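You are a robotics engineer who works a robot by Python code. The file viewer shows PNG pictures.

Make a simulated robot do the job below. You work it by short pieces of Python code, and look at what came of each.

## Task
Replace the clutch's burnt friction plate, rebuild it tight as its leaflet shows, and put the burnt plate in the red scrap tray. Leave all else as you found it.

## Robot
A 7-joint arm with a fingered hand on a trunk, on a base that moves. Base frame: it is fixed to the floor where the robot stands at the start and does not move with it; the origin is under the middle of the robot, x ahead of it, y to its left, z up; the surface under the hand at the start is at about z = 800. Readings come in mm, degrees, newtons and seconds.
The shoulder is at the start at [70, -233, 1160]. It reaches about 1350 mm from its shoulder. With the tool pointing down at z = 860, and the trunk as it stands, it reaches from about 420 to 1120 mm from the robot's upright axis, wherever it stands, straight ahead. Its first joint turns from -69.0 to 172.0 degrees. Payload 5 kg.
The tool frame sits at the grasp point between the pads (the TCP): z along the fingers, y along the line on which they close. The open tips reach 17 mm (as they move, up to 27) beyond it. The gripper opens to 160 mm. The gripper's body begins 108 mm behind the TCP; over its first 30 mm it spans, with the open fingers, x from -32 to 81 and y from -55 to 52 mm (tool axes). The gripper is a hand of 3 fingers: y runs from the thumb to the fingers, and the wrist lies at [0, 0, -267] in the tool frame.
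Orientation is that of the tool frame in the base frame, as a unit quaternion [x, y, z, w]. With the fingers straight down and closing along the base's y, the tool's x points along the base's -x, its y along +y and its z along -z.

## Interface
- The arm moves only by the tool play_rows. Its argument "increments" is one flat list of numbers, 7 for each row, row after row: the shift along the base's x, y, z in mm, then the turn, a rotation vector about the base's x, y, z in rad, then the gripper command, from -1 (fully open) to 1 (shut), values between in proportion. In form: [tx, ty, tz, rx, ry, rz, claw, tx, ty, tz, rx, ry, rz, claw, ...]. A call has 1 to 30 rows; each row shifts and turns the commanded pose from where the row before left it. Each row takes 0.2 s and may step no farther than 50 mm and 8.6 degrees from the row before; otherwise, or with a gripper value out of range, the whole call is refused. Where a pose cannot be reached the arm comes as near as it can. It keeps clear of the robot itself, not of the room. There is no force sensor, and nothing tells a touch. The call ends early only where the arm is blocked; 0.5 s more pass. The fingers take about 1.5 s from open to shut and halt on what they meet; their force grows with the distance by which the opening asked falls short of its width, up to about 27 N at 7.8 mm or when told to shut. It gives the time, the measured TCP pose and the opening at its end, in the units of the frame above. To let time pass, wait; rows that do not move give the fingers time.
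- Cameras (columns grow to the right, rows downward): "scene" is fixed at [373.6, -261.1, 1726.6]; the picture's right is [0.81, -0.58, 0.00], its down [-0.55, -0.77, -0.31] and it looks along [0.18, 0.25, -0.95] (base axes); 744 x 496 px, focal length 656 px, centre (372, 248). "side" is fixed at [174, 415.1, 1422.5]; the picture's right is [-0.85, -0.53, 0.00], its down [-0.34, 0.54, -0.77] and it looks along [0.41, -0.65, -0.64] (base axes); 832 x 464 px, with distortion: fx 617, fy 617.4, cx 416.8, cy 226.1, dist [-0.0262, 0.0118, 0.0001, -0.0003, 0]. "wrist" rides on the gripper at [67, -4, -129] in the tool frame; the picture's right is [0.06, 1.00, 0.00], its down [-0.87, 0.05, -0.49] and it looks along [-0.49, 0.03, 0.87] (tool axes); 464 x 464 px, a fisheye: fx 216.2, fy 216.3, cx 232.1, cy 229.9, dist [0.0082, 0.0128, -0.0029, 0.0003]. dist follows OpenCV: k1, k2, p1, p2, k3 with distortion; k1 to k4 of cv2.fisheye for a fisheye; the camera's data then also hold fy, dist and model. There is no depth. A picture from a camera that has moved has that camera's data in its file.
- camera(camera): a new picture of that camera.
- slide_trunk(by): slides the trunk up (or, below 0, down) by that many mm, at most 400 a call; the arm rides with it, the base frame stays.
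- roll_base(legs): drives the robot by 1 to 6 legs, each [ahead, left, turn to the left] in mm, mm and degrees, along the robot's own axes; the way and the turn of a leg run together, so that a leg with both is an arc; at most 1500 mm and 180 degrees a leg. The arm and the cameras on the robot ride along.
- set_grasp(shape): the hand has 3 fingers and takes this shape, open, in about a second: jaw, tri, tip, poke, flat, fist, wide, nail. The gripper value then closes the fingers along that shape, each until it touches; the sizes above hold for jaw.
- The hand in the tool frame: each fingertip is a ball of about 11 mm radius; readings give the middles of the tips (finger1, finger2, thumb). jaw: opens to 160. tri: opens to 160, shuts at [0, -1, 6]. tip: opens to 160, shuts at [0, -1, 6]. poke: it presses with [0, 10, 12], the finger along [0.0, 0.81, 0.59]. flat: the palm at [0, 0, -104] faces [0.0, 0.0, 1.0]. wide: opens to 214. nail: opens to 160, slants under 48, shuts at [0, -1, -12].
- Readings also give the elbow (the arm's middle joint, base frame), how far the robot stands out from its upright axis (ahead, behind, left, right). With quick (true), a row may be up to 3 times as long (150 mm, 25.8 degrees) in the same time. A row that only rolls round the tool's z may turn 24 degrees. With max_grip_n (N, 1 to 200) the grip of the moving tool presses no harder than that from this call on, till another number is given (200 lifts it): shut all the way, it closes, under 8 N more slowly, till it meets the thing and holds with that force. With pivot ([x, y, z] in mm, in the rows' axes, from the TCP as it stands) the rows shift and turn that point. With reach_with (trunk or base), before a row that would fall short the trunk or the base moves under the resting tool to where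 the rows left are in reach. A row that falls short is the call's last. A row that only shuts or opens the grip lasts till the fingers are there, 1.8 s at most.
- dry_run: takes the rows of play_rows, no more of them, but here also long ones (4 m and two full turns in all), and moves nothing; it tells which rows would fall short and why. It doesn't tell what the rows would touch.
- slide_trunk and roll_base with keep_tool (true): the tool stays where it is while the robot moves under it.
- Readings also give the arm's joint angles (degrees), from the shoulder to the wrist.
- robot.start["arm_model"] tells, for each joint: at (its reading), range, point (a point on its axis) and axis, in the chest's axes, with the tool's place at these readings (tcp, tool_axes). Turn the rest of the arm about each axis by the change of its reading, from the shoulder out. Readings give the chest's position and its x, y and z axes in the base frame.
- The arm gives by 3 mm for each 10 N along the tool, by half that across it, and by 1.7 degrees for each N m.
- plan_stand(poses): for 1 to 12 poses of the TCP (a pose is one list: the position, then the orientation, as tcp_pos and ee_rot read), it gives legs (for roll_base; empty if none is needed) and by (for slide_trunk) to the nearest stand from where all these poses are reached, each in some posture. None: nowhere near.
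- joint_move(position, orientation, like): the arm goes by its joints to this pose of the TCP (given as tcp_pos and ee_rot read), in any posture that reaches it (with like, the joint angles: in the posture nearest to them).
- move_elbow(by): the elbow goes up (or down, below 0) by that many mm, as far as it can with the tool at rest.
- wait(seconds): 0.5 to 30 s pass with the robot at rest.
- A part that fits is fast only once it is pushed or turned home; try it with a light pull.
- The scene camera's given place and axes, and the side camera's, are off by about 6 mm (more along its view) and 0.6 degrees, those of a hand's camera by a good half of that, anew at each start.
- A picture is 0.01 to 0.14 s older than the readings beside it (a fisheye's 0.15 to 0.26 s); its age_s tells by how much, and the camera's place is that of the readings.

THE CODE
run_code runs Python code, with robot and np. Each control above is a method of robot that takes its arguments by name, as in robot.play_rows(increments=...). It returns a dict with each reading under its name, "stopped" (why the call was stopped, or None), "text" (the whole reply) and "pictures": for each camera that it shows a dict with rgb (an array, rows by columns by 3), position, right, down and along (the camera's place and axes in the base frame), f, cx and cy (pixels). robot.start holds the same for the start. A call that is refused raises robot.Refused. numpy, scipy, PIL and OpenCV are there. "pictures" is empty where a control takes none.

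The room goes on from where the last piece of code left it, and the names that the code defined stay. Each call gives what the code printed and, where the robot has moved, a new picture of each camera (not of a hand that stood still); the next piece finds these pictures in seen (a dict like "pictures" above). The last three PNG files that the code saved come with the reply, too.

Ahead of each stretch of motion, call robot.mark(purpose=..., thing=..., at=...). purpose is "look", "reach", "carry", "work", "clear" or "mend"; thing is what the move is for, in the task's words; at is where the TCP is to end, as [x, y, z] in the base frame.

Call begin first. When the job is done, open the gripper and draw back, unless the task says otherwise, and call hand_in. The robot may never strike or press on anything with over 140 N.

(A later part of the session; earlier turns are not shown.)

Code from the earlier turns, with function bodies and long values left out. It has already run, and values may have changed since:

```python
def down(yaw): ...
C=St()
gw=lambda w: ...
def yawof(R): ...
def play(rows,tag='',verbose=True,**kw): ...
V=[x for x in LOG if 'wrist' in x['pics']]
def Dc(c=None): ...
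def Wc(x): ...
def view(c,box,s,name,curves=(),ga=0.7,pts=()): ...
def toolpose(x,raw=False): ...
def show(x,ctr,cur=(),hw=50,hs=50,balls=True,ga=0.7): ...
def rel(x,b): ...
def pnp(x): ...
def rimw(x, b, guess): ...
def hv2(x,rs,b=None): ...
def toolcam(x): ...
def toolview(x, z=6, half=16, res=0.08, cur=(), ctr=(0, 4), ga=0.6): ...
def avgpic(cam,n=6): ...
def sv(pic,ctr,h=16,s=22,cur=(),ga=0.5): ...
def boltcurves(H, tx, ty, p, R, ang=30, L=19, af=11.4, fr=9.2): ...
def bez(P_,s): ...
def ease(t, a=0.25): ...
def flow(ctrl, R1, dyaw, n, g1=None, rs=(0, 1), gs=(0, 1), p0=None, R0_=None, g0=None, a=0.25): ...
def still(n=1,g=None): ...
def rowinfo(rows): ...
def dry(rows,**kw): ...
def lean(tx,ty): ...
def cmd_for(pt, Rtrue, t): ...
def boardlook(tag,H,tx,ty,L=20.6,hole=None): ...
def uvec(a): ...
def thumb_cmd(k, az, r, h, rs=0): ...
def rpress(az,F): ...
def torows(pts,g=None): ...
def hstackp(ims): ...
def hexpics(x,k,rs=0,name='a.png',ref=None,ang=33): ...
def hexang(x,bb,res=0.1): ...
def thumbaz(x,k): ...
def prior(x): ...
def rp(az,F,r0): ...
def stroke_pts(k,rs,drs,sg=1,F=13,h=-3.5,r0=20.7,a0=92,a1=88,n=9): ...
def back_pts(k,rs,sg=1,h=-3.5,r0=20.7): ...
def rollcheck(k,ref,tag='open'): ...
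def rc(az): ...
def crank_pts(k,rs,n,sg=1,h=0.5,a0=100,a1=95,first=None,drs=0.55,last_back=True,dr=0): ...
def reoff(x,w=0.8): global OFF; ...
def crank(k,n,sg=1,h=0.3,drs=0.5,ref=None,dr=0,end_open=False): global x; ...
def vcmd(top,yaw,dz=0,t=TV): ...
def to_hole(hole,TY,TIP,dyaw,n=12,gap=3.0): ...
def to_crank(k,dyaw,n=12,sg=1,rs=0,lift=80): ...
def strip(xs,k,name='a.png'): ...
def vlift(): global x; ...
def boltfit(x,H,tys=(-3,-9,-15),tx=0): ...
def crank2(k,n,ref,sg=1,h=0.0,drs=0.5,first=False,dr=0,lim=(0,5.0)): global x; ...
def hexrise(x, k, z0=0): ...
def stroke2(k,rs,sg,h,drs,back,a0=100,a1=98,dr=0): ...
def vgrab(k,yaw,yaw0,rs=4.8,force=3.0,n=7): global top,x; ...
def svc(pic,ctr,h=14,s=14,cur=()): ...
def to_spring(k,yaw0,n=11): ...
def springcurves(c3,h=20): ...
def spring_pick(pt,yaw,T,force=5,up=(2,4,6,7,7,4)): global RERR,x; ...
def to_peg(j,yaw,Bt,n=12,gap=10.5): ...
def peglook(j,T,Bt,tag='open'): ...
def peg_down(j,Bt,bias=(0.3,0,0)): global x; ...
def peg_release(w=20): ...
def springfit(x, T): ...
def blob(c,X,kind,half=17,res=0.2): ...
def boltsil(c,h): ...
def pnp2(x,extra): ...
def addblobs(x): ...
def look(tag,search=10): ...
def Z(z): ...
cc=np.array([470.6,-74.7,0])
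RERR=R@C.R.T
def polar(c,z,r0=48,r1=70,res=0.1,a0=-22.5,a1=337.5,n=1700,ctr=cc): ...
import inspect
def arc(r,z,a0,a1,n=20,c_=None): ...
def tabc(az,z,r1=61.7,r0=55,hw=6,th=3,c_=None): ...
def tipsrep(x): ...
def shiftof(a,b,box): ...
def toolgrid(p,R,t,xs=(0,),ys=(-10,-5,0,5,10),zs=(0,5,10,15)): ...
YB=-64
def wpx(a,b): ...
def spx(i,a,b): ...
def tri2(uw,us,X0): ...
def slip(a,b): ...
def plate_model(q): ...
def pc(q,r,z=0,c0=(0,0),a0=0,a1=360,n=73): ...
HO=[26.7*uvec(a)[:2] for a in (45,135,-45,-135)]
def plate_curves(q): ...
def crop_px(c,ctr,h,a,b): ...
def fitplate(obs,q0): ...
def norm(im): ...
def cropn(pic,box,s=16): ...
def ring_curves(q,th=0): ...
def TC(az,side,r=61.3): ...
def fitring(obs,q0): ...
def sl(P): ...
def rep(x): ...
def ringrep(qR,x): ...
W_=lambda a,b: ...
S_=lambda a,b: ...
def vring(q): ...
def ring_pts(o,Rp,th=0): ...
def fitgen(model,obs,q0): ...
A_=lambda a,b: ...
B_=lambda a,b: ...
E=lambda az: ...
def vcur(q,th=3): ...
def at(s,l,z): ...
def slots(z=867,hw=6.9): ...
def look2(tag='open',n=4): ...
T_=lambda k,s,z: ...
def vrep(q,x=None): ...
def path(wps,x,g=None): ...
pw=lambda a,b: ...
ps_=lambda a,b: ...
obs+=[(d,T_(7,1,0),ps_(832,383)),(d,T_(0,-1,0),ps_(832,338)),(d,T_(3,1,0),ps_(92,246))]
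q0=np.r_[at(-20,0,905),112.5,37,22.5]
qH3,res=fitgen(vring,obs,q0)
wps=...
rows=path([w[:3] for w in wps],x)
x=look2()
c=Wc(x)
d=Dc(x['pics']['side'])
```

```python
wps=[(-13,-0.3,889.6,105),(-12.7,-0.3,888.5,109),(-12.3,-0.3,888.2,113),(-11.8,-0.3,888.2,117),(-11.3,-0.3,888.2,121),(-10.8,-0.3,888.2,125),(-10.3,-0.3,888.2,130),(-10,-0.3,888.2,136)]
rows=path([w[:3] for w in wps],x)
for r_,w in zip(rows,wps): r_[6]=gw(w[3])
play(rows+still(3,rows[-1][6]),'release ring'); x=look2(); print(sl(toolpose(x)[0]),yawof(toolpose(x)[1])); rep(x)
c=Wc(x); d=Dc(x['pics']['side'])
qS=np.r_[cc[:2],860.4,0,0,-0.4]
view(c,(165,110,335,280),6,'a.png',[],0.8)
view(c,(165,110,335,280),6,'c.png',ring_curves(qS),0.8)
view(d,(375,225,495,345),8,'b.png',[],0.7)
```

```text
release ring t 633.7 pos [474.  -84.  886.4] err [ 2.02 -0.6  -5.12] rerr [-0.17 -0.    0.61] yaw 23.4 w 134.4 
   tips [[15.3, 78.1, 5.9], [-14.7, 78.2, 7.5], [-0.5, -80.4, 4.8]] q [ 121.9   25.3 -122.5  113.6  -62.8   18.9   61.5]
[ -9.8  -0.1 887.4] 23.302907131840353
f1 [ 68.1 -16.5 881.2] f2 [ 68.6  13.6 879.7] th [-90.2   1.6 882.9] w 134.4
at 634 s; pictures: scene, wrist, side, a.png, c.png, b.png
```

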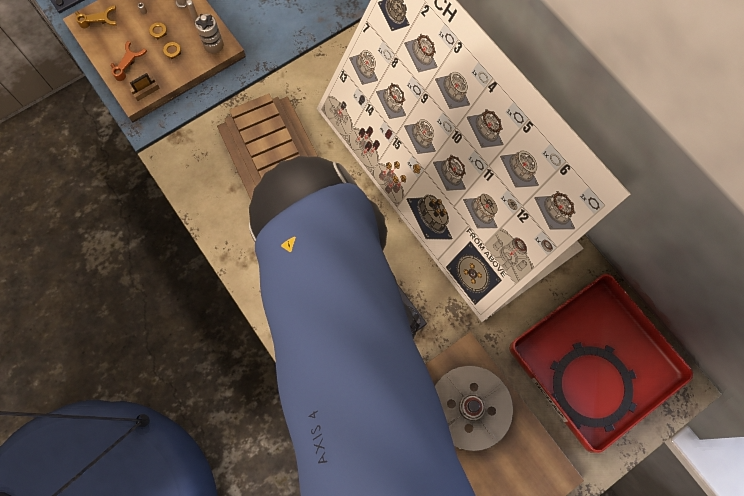

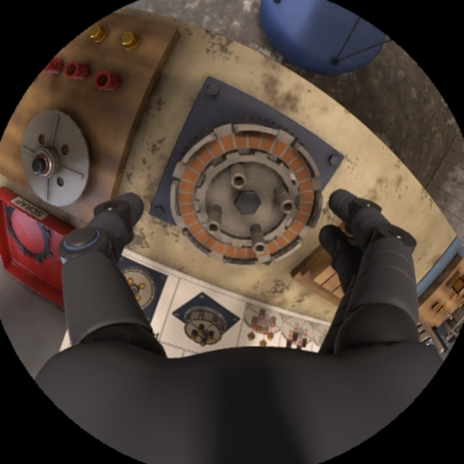

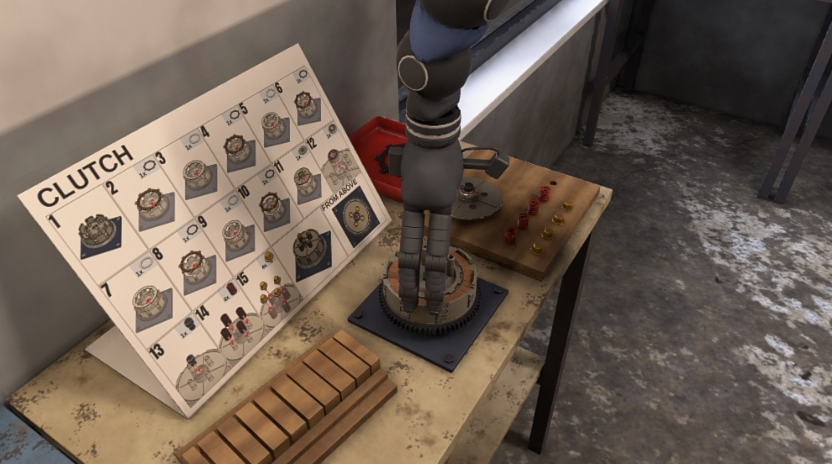

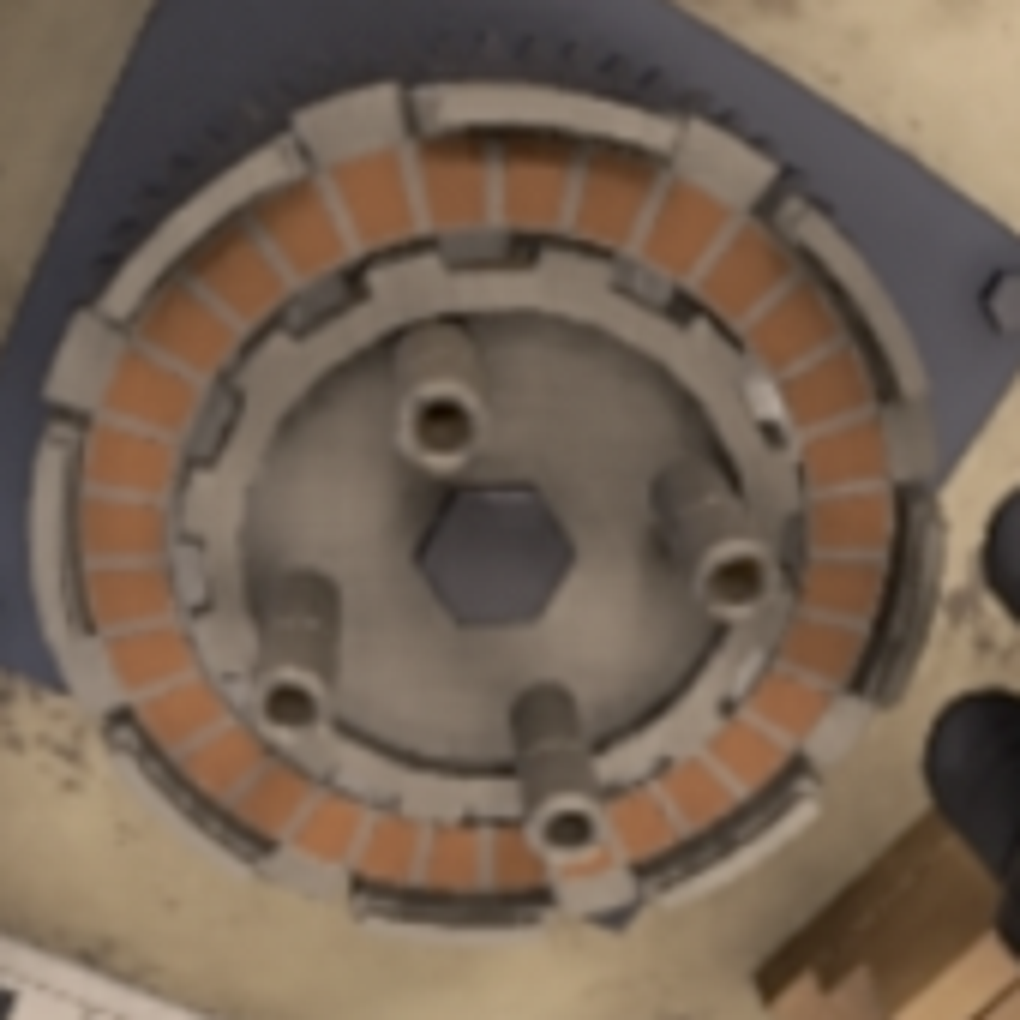

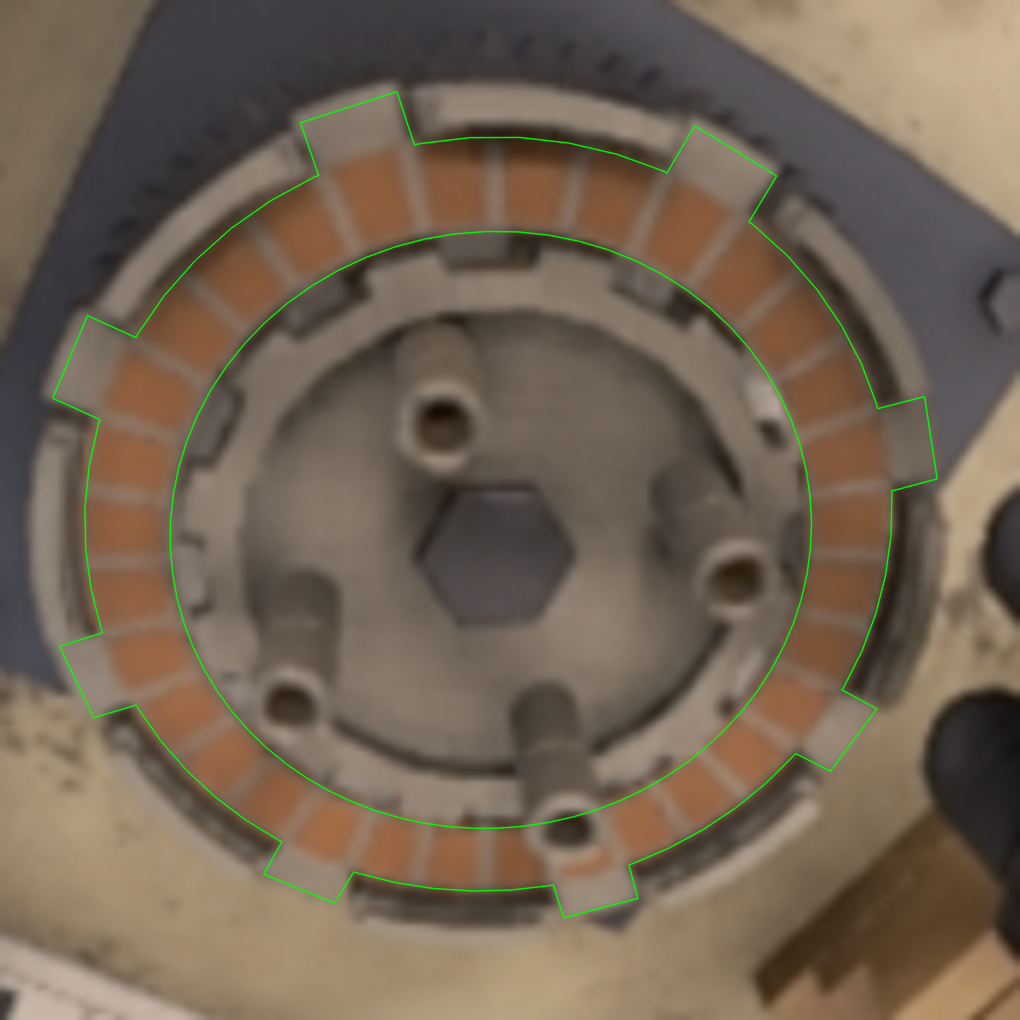

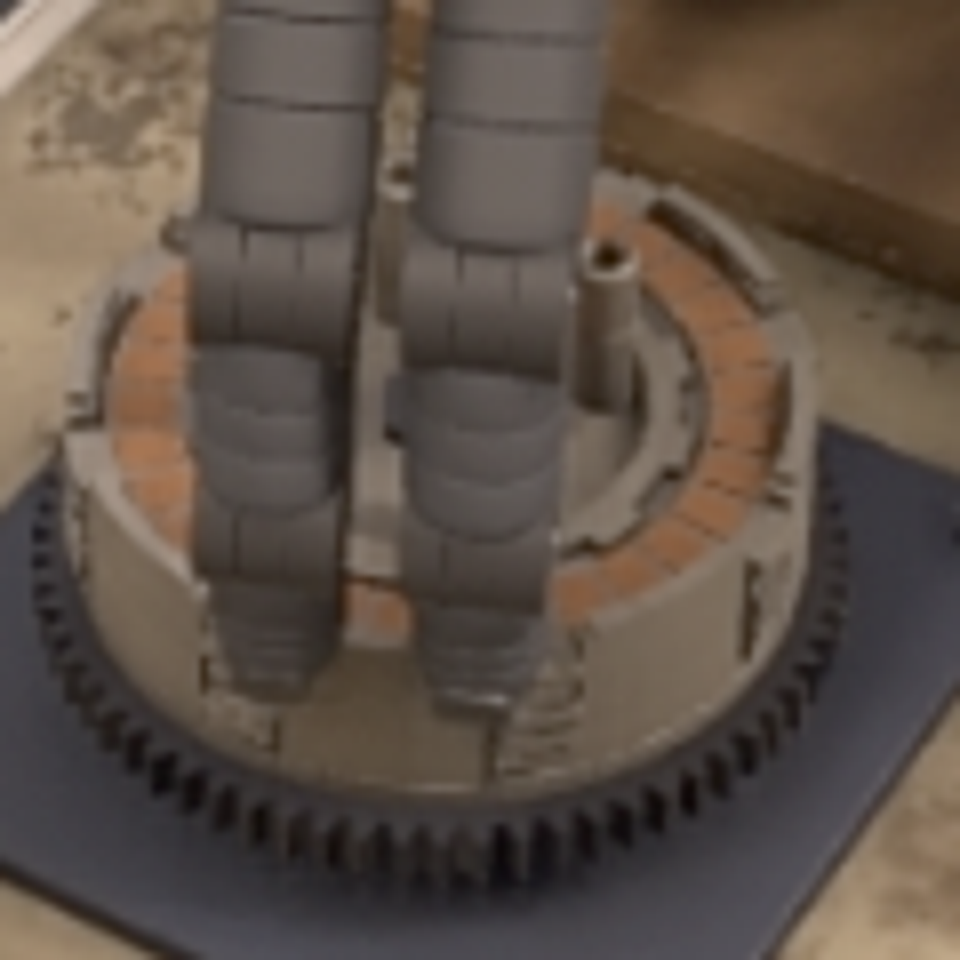

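```python
for i,v in enumerate(V):
    if 430<v['t']<560:
        p,R=toolpose(v); print(i,v['tag'],'t %.0f'%v['t'],p.round(1),'yaw %.1f'%yawof(R),'zt',R[:2,2].round(3),'cp',v['cp'].round(1),'w',v['w'],v['tips'].round(1).tolist())
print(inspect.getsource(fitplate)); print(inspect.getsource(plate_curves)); print(HO,YB)
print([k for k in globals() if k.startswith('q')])
```

```text
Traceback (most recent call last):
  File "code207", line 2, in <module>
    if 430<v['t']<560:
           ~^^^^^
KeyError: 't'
at 634 s; pictures: none, as the robot has not moved
```

```python
print(V[-1].keys(),len(V))
for i,v in enumerate(V):
    if i>len(V)-62:
        p,R=toolpose(v); print(i,v['tag'],p.round(1),'yaw %.1f'%yawof(R),'zt',R[:2,2].round(3),'cp',v['cp'].round(1),'w',v['w'],v['tips'].round(1).tolist())
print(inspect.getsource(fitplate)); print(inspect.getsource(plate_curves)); print(HO,YB)
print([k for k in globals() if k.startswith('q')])
```

```text
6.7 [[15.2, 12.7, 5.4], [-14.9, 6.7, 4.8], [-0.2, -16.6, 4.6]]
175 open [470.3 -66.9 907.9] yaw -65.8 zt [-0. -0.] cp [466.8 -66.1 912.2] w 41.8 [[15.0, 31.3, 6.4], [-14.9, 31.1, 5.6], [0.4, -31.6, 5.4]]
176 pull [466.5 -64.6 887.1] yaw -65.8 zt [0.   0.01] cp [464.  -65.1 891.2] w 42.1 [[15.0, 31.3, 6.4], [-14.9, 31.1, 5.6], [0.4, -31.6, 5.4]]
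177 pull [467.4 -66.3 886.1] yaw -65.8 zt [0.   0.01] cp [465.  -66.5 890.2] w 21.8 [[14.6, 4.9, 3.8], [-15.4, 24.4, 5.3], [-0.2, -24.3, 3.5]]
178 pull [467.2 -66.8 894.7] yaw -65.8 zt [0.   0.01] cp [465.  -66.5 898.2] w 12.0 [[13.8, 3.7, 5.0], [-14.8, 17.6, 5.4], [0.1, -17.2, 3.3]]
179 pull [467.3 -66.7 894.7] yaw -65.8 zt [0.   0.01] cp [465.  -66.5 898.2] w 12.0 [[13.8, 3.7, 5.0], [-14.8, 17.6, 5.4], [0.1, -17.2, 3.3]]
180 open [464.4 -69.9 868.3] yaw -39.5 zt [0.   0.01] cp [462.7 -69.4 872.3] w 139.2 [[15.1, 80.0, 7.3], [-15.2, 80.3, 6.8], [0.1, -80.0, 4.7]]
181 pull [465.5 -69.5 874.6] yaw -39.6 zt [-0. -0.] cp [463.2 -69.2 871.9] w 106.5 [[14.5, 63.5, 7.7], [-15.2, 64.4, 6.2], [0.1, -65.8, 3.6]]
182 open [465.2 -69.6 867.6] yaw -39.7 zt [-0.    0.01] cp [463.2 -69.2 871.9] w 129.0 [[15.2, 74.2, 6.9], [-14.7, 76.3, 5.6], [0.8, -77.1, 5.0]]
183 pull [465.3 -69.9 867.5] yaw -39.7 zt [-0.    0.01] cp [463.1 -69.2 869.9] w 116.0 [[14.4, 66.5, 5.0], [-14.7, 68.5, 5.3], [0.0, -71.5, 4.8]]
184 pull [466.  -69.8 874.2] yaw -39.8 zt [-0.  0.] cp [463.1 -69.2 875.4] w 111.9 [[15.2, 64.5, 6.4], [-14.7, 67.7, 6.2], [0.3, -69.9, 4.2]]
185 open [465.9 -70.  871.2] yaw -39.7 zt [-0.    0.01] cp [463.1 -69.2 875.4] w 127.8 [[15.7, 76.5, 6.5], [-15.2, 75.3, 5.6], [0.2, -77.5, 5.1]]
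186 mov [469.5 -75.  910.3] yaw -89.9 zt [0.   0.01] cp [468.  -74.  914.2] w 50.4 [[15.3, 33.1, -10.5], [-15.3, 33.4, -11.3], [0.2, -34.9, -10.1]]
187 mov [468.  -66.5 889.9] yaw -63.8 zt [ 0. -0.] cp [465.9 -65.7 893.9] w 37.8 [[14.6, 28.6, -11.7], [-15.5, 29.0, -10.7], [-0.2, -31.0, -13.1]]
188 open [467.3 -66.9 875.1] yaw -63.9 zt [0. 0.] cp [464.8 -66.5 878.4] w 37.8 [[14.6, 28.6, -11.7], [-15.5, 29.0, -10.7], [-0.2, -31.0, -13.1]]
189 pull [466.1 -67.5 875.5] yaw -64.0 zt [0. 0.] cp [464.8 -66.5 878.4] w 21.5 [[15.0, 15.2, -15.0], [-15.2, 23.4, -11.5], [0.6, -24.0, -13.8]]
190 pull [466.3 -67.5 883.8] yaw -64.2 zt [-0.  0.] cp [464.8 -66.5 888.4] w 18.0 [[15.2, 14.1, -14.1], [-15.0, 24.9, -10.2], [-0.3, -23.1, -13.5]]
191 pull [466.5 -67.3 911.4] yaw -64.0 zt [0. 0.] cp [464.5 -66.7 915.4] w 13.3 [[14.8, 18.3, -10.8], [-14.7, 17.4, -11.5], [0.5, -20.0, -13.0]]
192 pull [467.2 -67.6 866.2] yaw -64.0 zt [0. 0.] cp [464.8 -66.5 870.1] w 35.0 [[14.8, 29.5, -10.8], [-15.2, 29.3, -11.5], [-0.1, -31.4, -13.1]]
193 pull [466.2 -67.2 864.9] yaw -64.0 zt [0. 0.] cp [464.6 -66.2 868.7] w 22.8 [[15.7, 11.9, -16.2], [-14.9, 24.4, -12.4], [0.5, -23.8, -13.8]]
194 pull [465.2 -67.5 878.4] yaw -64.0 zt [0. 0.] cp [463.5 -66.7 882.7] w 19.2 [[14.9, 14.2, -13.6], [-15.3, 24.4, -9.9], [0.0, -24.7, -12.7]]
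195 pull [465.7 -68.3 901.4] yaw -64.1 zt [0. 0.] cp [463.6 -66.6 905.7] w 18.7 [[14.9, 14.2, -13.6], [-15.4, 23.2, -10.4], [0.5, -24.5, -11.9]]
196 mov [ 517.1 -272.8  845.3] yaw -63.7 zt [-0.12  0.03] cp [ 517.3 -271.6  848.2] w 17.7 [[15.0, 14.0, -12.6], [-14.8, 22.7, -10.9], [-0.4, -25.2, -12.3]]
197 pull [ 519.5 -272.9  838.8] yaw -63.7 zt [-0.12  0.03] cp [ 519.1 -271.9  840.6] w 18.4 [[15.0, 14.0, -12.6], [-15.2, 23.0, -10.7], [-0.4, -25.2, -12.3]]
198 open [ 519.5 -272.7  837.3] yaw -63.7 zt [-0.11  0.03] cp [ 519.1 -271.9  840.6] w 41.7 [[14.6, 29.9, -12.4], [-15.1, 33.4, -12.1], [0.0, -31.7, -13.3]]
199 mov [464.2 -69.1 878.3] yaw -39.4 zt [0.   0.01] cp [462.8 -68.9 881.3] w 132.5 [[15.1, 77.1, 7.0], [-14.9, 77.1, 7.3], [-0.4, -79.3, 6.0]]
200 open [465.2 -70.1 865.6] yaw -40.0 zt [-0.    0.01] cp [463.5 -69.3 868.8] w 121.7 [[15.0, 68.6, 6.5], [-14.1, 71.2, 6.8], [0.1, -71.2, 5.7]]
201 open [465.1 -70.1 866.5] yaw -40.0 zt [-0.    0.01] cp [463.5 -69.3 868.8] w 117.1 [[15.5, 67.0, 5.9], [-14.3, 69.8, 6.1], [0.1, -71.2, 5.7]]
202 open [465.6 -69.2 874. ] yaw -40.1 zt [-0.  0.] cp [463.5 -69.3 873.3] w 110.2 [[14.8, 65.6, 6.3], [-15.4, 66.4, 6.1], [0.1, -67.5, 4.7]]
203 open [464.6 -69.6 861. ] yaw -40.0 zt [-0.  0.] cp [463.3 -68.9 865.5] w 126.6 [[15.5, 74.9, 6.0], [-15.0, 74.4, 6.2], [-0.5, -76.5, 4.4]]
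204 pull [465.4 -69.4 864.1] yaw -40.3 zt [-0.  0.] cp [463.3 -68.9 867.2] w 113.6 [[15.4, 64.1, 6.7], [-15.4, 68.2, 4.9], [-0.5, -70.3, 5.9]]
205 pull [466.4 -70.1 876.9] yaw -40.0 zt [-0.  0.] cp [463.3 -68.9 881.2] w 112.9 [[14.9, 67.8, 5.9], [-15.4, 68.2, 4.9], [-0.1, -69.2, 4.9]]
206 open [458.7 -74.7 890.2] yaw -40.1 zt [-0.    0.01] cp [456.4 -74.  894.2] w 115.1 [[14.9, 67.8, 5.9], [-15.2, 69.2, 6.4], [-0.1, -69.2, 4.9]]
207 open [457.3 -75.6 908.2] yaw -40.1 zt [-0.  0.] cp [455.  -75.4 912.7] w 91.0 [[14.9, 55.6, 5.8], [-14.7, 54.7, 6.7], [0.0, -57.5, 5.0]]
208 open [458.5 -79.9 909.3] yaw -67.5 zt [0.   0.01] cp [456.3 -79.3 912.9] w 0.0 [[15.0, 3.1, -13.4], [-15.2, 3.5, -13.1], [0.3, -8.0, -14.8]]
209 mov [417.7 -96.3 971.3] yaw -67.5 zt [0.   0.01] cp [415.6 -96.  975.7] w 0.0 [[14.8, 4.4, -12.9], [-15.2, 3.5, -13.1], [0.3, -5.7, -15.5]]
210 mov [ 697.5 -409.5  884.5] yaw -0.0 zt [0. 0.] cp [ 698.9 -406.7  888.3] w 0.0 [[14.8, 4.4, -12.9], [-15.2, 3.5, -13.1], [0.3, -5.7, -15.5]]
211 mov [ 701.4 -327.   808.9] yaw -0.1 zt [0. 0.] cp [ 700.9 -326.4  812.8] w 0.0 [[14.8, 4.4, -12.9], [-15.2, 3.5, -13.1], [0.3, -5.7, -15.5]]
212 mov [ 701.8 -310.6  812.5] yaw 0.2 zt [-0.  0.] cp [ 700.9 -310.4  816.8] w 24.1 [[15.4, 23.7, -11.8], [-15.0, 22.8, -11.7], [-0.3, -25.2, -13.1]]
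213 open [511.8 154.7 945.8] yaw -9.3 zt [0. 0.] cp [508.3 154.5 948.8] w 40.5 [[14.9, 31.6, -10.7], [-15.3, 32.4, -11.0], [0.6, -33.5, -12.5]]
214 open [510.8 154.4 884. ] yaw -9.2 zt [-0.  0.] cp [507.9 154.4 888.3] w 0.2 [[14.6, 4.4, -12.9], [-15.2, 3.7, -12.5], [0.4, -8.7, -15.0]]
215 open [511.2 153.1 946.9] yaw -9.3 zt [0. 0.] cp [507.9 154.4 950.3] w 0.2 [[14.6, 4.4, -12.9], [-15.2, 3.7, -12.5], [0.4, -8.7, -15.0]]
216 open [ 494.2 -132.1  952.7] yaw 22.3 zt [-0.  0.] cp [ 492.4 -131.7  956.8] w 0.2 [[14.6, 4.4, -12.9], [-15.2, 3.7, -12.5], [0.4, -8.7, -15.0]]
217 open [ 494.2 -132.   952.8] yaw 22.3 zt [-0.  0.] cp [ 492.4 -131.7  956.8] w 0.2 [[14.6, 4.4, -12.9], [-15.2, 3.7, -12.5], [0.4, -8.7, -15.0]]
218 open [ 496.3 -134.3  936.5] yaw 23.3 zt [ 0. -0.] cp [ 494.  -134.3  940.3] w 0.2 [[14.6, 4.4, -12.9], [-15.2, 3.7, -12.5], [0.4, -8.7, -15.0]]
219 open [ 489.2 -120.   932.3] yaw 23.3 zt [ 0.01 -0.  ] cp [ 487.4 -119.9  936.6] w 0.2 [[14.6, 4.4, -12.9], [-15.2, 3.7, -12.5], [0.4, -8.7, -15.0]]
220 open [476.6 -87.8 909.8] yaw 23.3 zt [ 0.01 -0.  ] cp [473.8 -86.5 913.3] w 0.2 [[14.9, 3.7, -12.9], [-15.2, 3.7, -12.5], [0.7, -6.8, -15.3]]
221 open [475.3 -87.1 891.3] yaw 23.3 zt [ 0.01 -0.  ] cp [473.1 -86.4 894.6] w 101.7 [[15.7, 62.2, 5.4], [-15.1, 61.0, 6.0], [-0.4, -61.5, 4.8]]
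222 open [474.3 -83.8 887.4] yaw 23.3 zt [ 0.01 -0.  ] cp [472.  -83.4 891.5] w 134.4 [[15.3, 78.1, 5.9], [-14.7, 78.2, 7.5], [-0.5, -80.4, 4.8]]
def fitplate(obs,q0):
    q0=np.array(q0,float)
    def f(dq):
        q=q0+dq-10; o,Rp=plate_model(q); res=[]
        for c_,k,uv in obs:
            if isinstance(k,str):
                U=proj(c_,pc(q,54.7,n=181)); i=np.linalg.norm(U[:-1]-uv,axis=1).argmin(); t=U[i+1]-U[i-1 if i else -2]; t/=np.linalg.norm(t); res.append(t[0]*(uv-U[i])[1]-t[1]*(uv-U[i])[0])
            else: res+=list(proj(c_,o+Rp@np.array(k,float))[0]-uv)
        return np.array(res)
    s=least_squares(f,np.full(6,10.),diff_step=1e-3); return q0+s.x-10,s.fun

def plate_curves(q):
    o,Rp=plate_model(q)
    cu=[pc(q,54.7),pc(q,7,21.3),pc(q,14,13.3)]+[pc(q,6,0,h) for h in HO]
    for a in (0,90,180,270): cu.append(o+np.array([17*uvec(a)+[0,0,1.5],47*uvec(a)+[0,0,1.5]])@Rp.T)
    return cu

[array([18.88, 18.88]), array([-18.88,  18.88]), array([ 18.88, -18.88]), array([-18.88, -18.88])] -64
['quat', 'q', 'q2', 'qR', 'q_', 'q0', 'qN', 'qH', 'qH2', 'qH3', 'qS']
at 634 s; pictures: none, as the robot has not moved
```

```python
qP=np.array([523.3,-282.2,834.5,0,0,-0.7]); TB=np.array([-8.4,-0.2,0])
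OFF=np.array([0.4,-1.0,-3.2])
p1,R1=cmd_for((qP[0],qP[1],852),down(YB-0.7),TB)
robot.mark(purpose='reach',thing='pressure plate',at=[float(v) for v in (p1+OFF)[:2]]+[832.5])
ctrl=[C.p+[0,0,90],p1+[-15,70,100],p1+[0,0,50],p1]
rows=flow(ctrl,R1,YB-0.7-yawof(RERR@C.R),17,gw(38),rs=(0.15,0.9),gs=(0.25,0.75),a=0.25)+still(2,gw(38))
rowinfo(rows); P=C.p+OFF+np.cumsum(np.array(rows)[:,:3],0); print(np.c_[P,(1-np.array(rows)[:,6])*80].round(0))
```

```text
19 rows, max step 21.2 mm, 8.1 deg
[[ 472.  -84.  891.  136.]
 [ 473.  -85.  898.  136.]
 [ 473.  -88.  910.  136.]
 [ 476.  -96.  925.  136.]
 [ 480. -113.  938.  127.]
 [ 485. -132.  943.  116.]
 [ 490. -153.  943.  104.]
 [ 495. -173.  940.   93.]
 [ 500. -193.  934.   81.]
 [ 505. -212.  926.   70.]
 [ 510. -230.  916.   58.]
 [ 513. -246.  904.   47.]
 [ 517. -261.  888.   38.]
 [ 519. -270.  874.   38.]
 [ 520. -273.  862.   38.]
 [ 520. -274.  854.   38.]
 [ 520. -275.  852.   38.]
 [ 520. -275.  852.   38.]
 [ 520. -275.  852.   38.]]
at 634 s; pictures: none, as the robot has not moved
```

```python
play(rows,'to plate'); x=look2('mov'); tipsrep(x)
show(x,qP[:3]+[0,0,5],plate_curves(qP),hw=100,hs=60,balls=False)
print(rel(x,qP[:3]))
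```

```text
to plate t 637.6 pos [ 519.3 -274.5  851.8] err [-0.19 -0.98 -3.4 ] rerr [0.22 0.12 0.55] yaw -64.8 w 38.9 
   tips [[15.2, 30.0, -11.7], [-15.3, 29.7, -12.0], [-0.2, -30.8, -13.1]] q [ 117.9   41.7 -124.3  108.5  -69.3   14.6  128.3]
tcp [ 518.71 -275.18  850.89] yaw -64.8 ztool [-0.    0.01 -1.  ] OFF [-0.78 -1.66 -4.31] tips [[15.2, 30.0, -11.7], [-15.3, 29.7, -12.0], [-0.2, -30.8, -13.1]]
   f1 r 187.15 az -68.4 z 862.7
   f2 r 217.62 az -68.0 z 862.8
   th r 214.83 az -84.6 z 864.0
[-8.43  1.15 16.33]
at 638 s; pictures: scene, wrist, side, a.png, b.png
```

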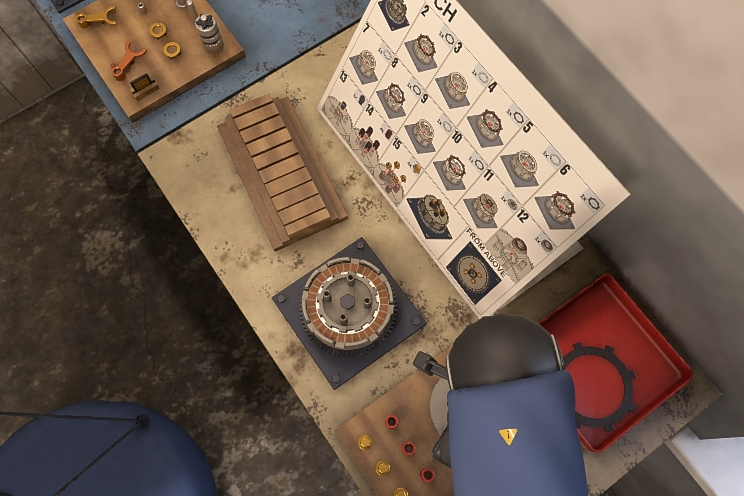

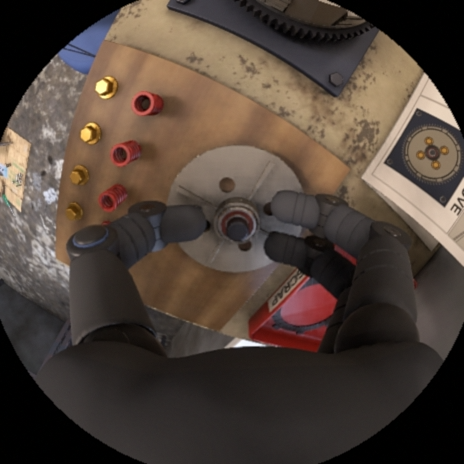

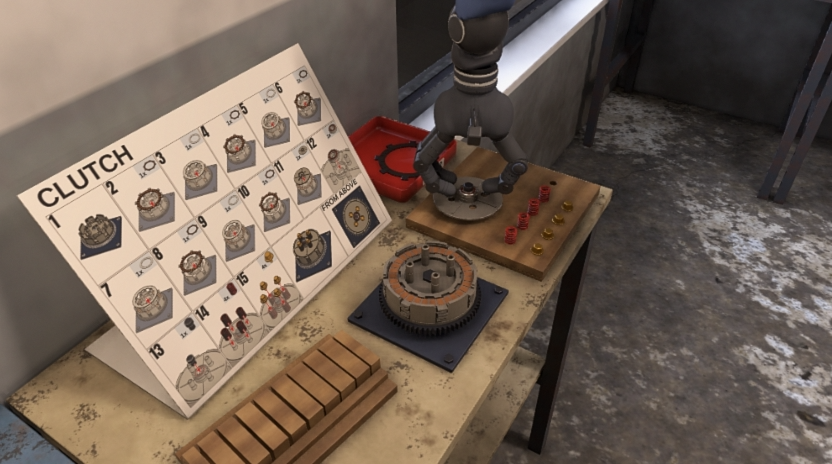

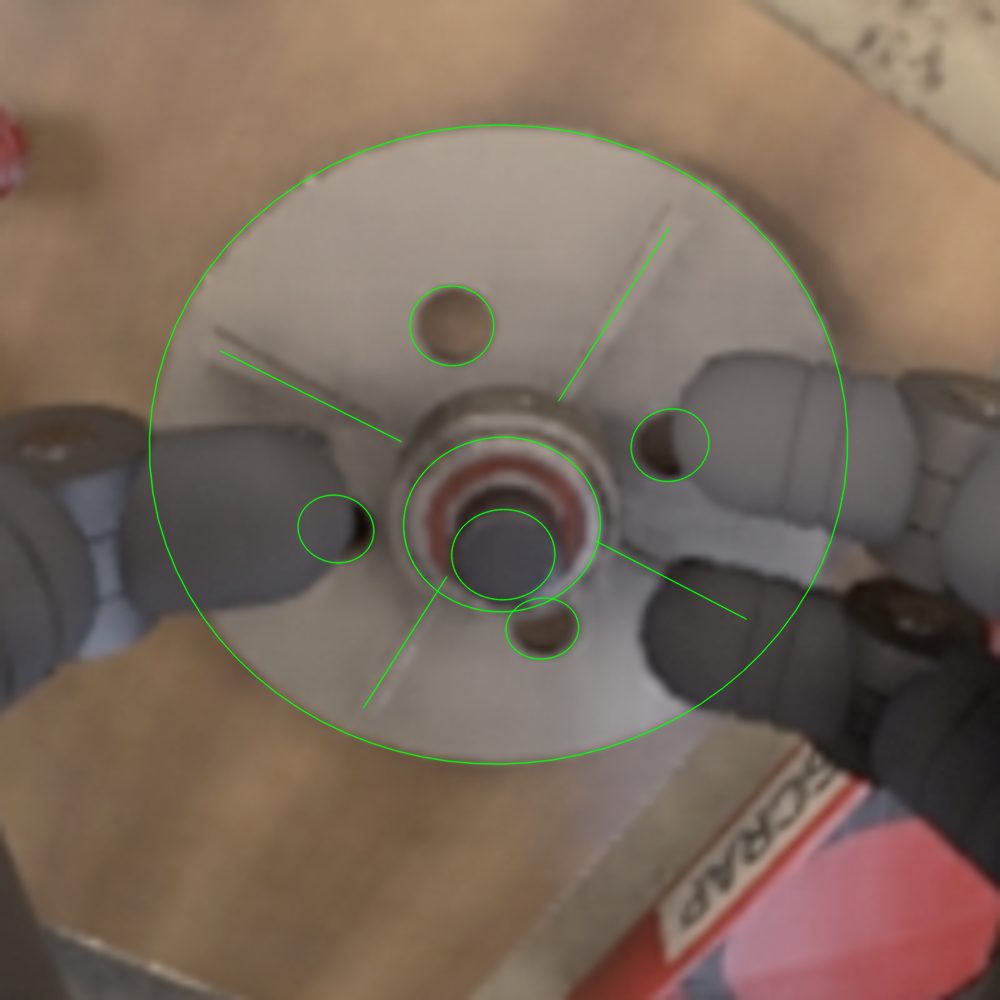

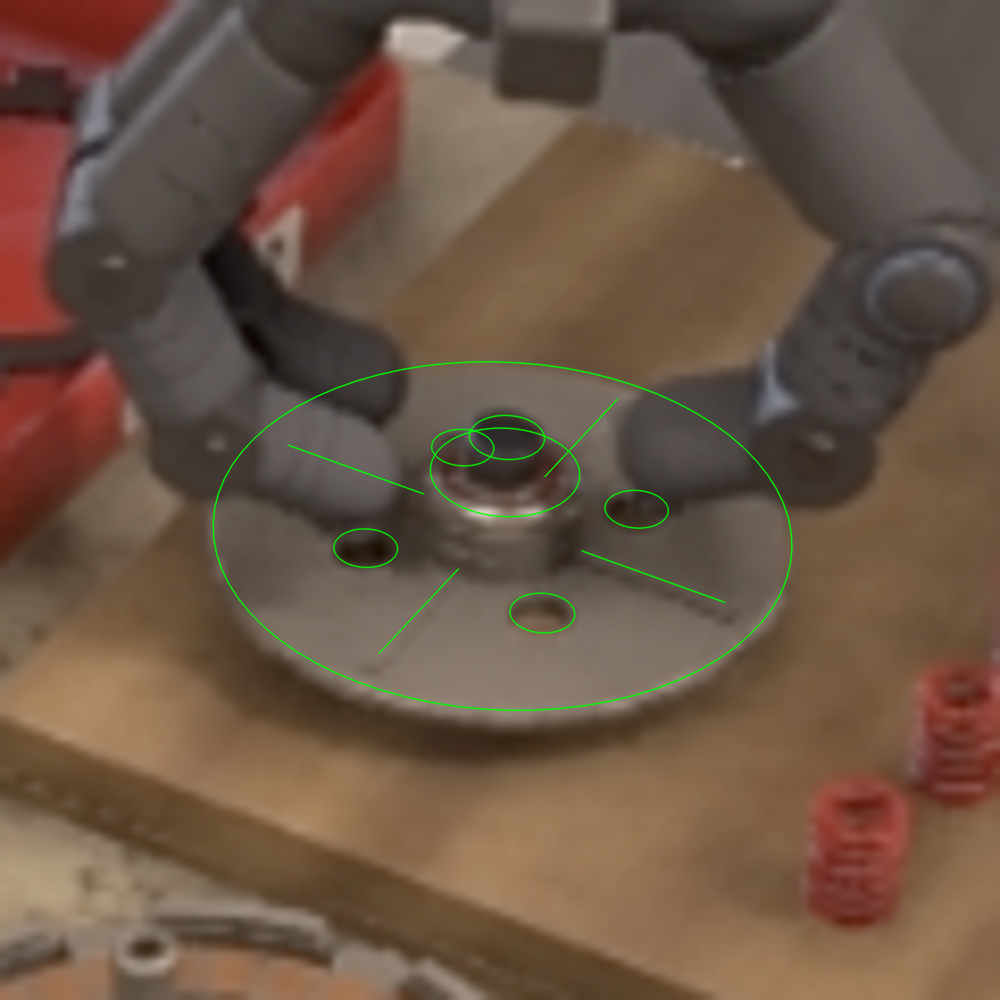

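```python
reoff(x,1.0)
p2,R2=cmd_for(qP[:3],down(YB-0.7),(-8.4,0.0,-2.1))
print(p2-C.p)
rows=flow([C.p+(p2-C.p)*[1,1,0.3],p2],R2,0,5,a=0.35)+still(1)
rows+=[[0,0,0,0,0,0,gw(16)]]+still(2,gw(16))
play(rows,'pinch boss',max_grip_n=22); x=look2('pull'); tipsrep(x); xg=x
show(x,qP[:3]+[0,0,5],plate_curves(qP),hw=100,hs=60,balls=False)
print(rel(x,qP[:3]))
```

```text
[  1.     0.57 -18.49]
pinch boss t 640.1 pos [ 521.7 -273.4  832.6] err [ 1.21 -0.45 -4.11] rerr [0.22 0.12 0.55] yaw -64.8 w 21.6 
   tips [[14.8, 12.9, -16.4], [-15.3, 25.4, -10.6], [0.1, -22.4, -12.7]] q [ 116.9   41.3 -125.3  108.2  -67.9   13.6  128.4]
tcp [ 519.74 -274.72  833.29] yaw -64.8 ztool [-0.    0.01 -1.  ] OFF [-0.75 -1.77 -3.42] tips [[14.8, 12.9, -16.4], [-15.3, 25.4, -10.6], [0.1, -22.4, -12.7]]
   f1 r 189.25 az -73.3 z 849.8
   f2 r 217.79 az -68.8 z 843.8
   th r 211.53 az -82.2 z 846.0
[-8.28  0.03 -1.26]
at 640 s; pictures: scene, wrist, side, a.png, b.png
```

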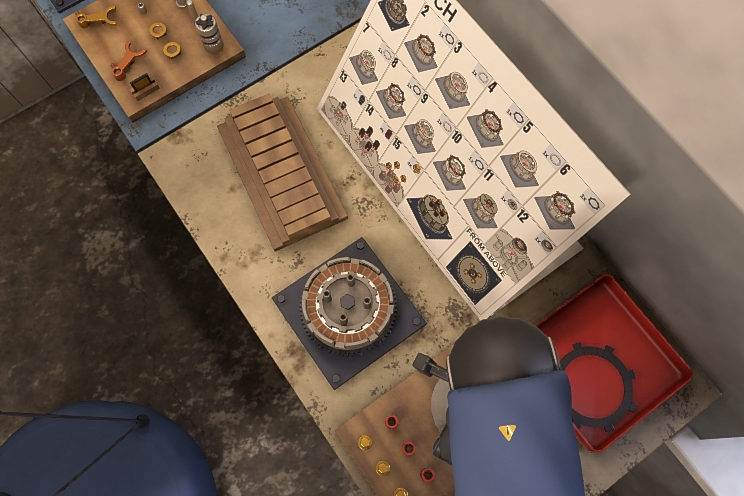

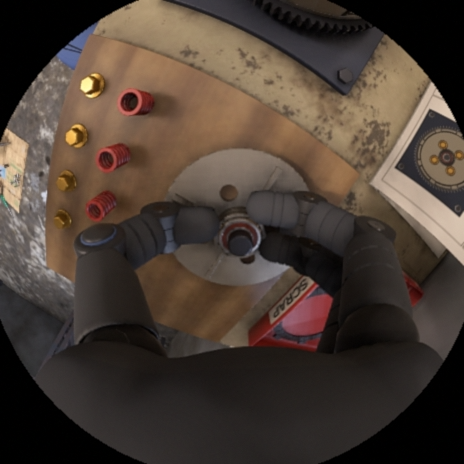

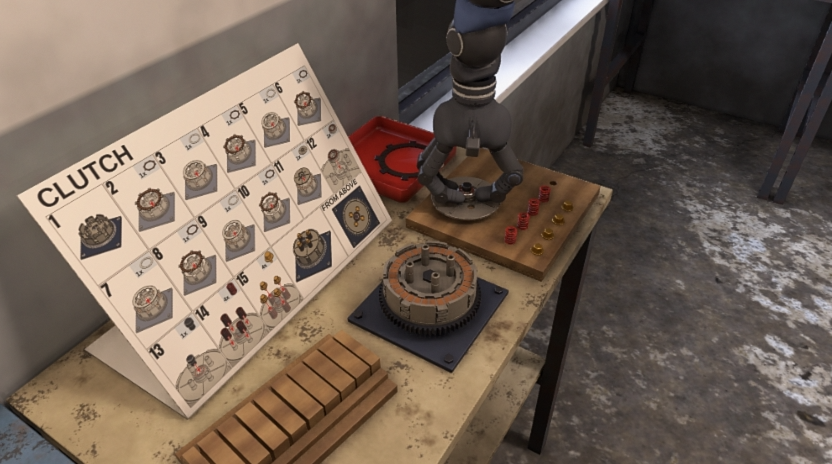

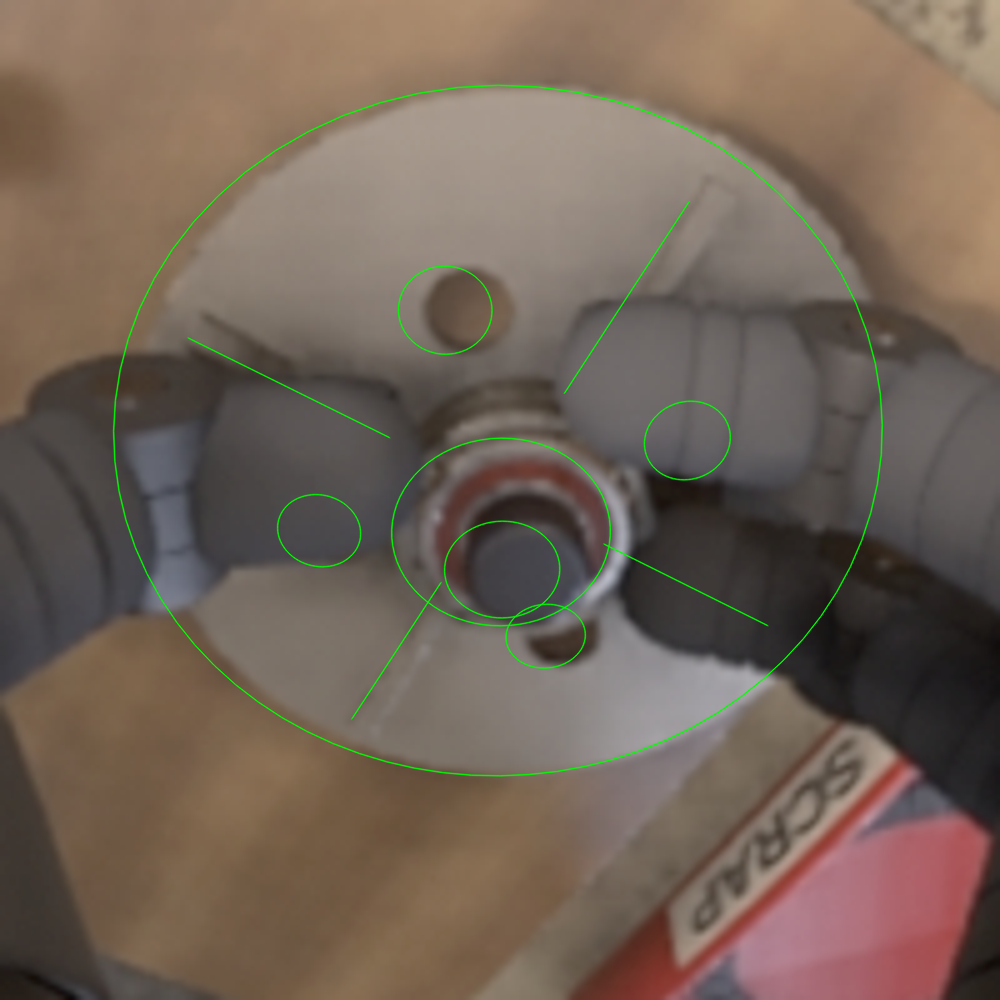

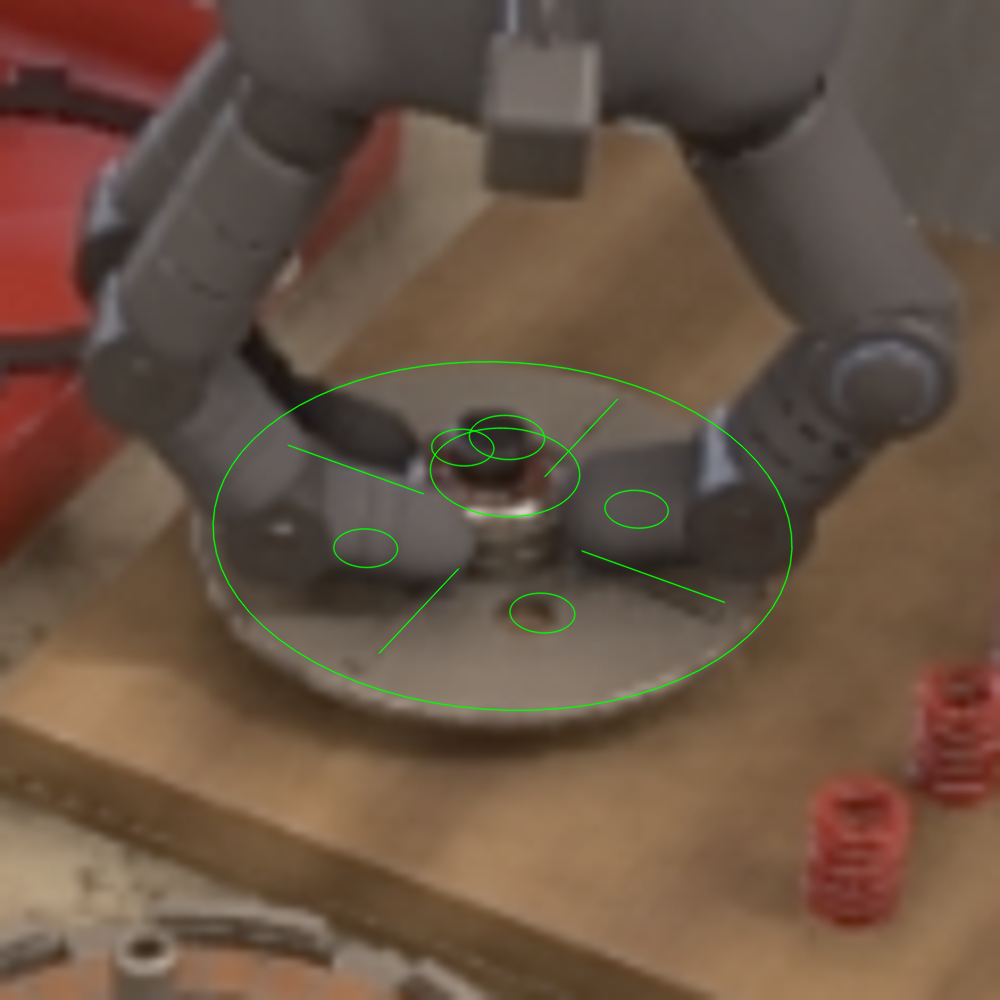

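```python
robot.mark(purpose='carry',thing='pressure plate',at=[467.,-67.,865.])
rows=torows([C.p+[0,0,h] for h in (1.5,4,8,14)])+still(2)
play(rows,'lift plate'); x=look2('pull'); tipsrep(x); slip(xg,x)
p,R=toolpose(x); pg,Rg=toolpose(xg)
qP1=qP.copy(); qP1[:3]+=p-pg+3*R[:,1]
show(x,qP1[:3]+[0,0,5],plate_curves(qP1),hw=100,hs=60,balls=False)
```

```text
lift plate t 641.4 pos [ 521.5 -273.3  846.1] err [ 1.01 -0.35 -4.61] rerr [0.16 0.02 0.55] yaw -64.8 w 20.0 
   tips [[15.6, 14.7, -15.4], [-15.3, 25.4, -10.6], [0.1, -22.4, -12.7]] q [ 117.7   41.5 -124.7  108.2  -68.8   14.4  128.3]
tcp [ 520.36 -274.67  846.28] yaw -64.8 ztool [-0.    0.01 -1.  ] OFF [-0.12 -1.72 -4.42] tips [[15.6, 14.7, -15.4], [-15.3, 25.4, -10.6], [0.1, -22.4, -12.7]]
   f1 r 188.36 az -72.6 z 861.8
   f2 r 217.99 az -68.7 z 856.8
   th r 211.58 az -82.0 z 859.0
pusher [-0.07 -1.13]; rimrib [-0.59 -0.02];
at 641 s; pictures: scene, wrist, side, a.png, b.png
```

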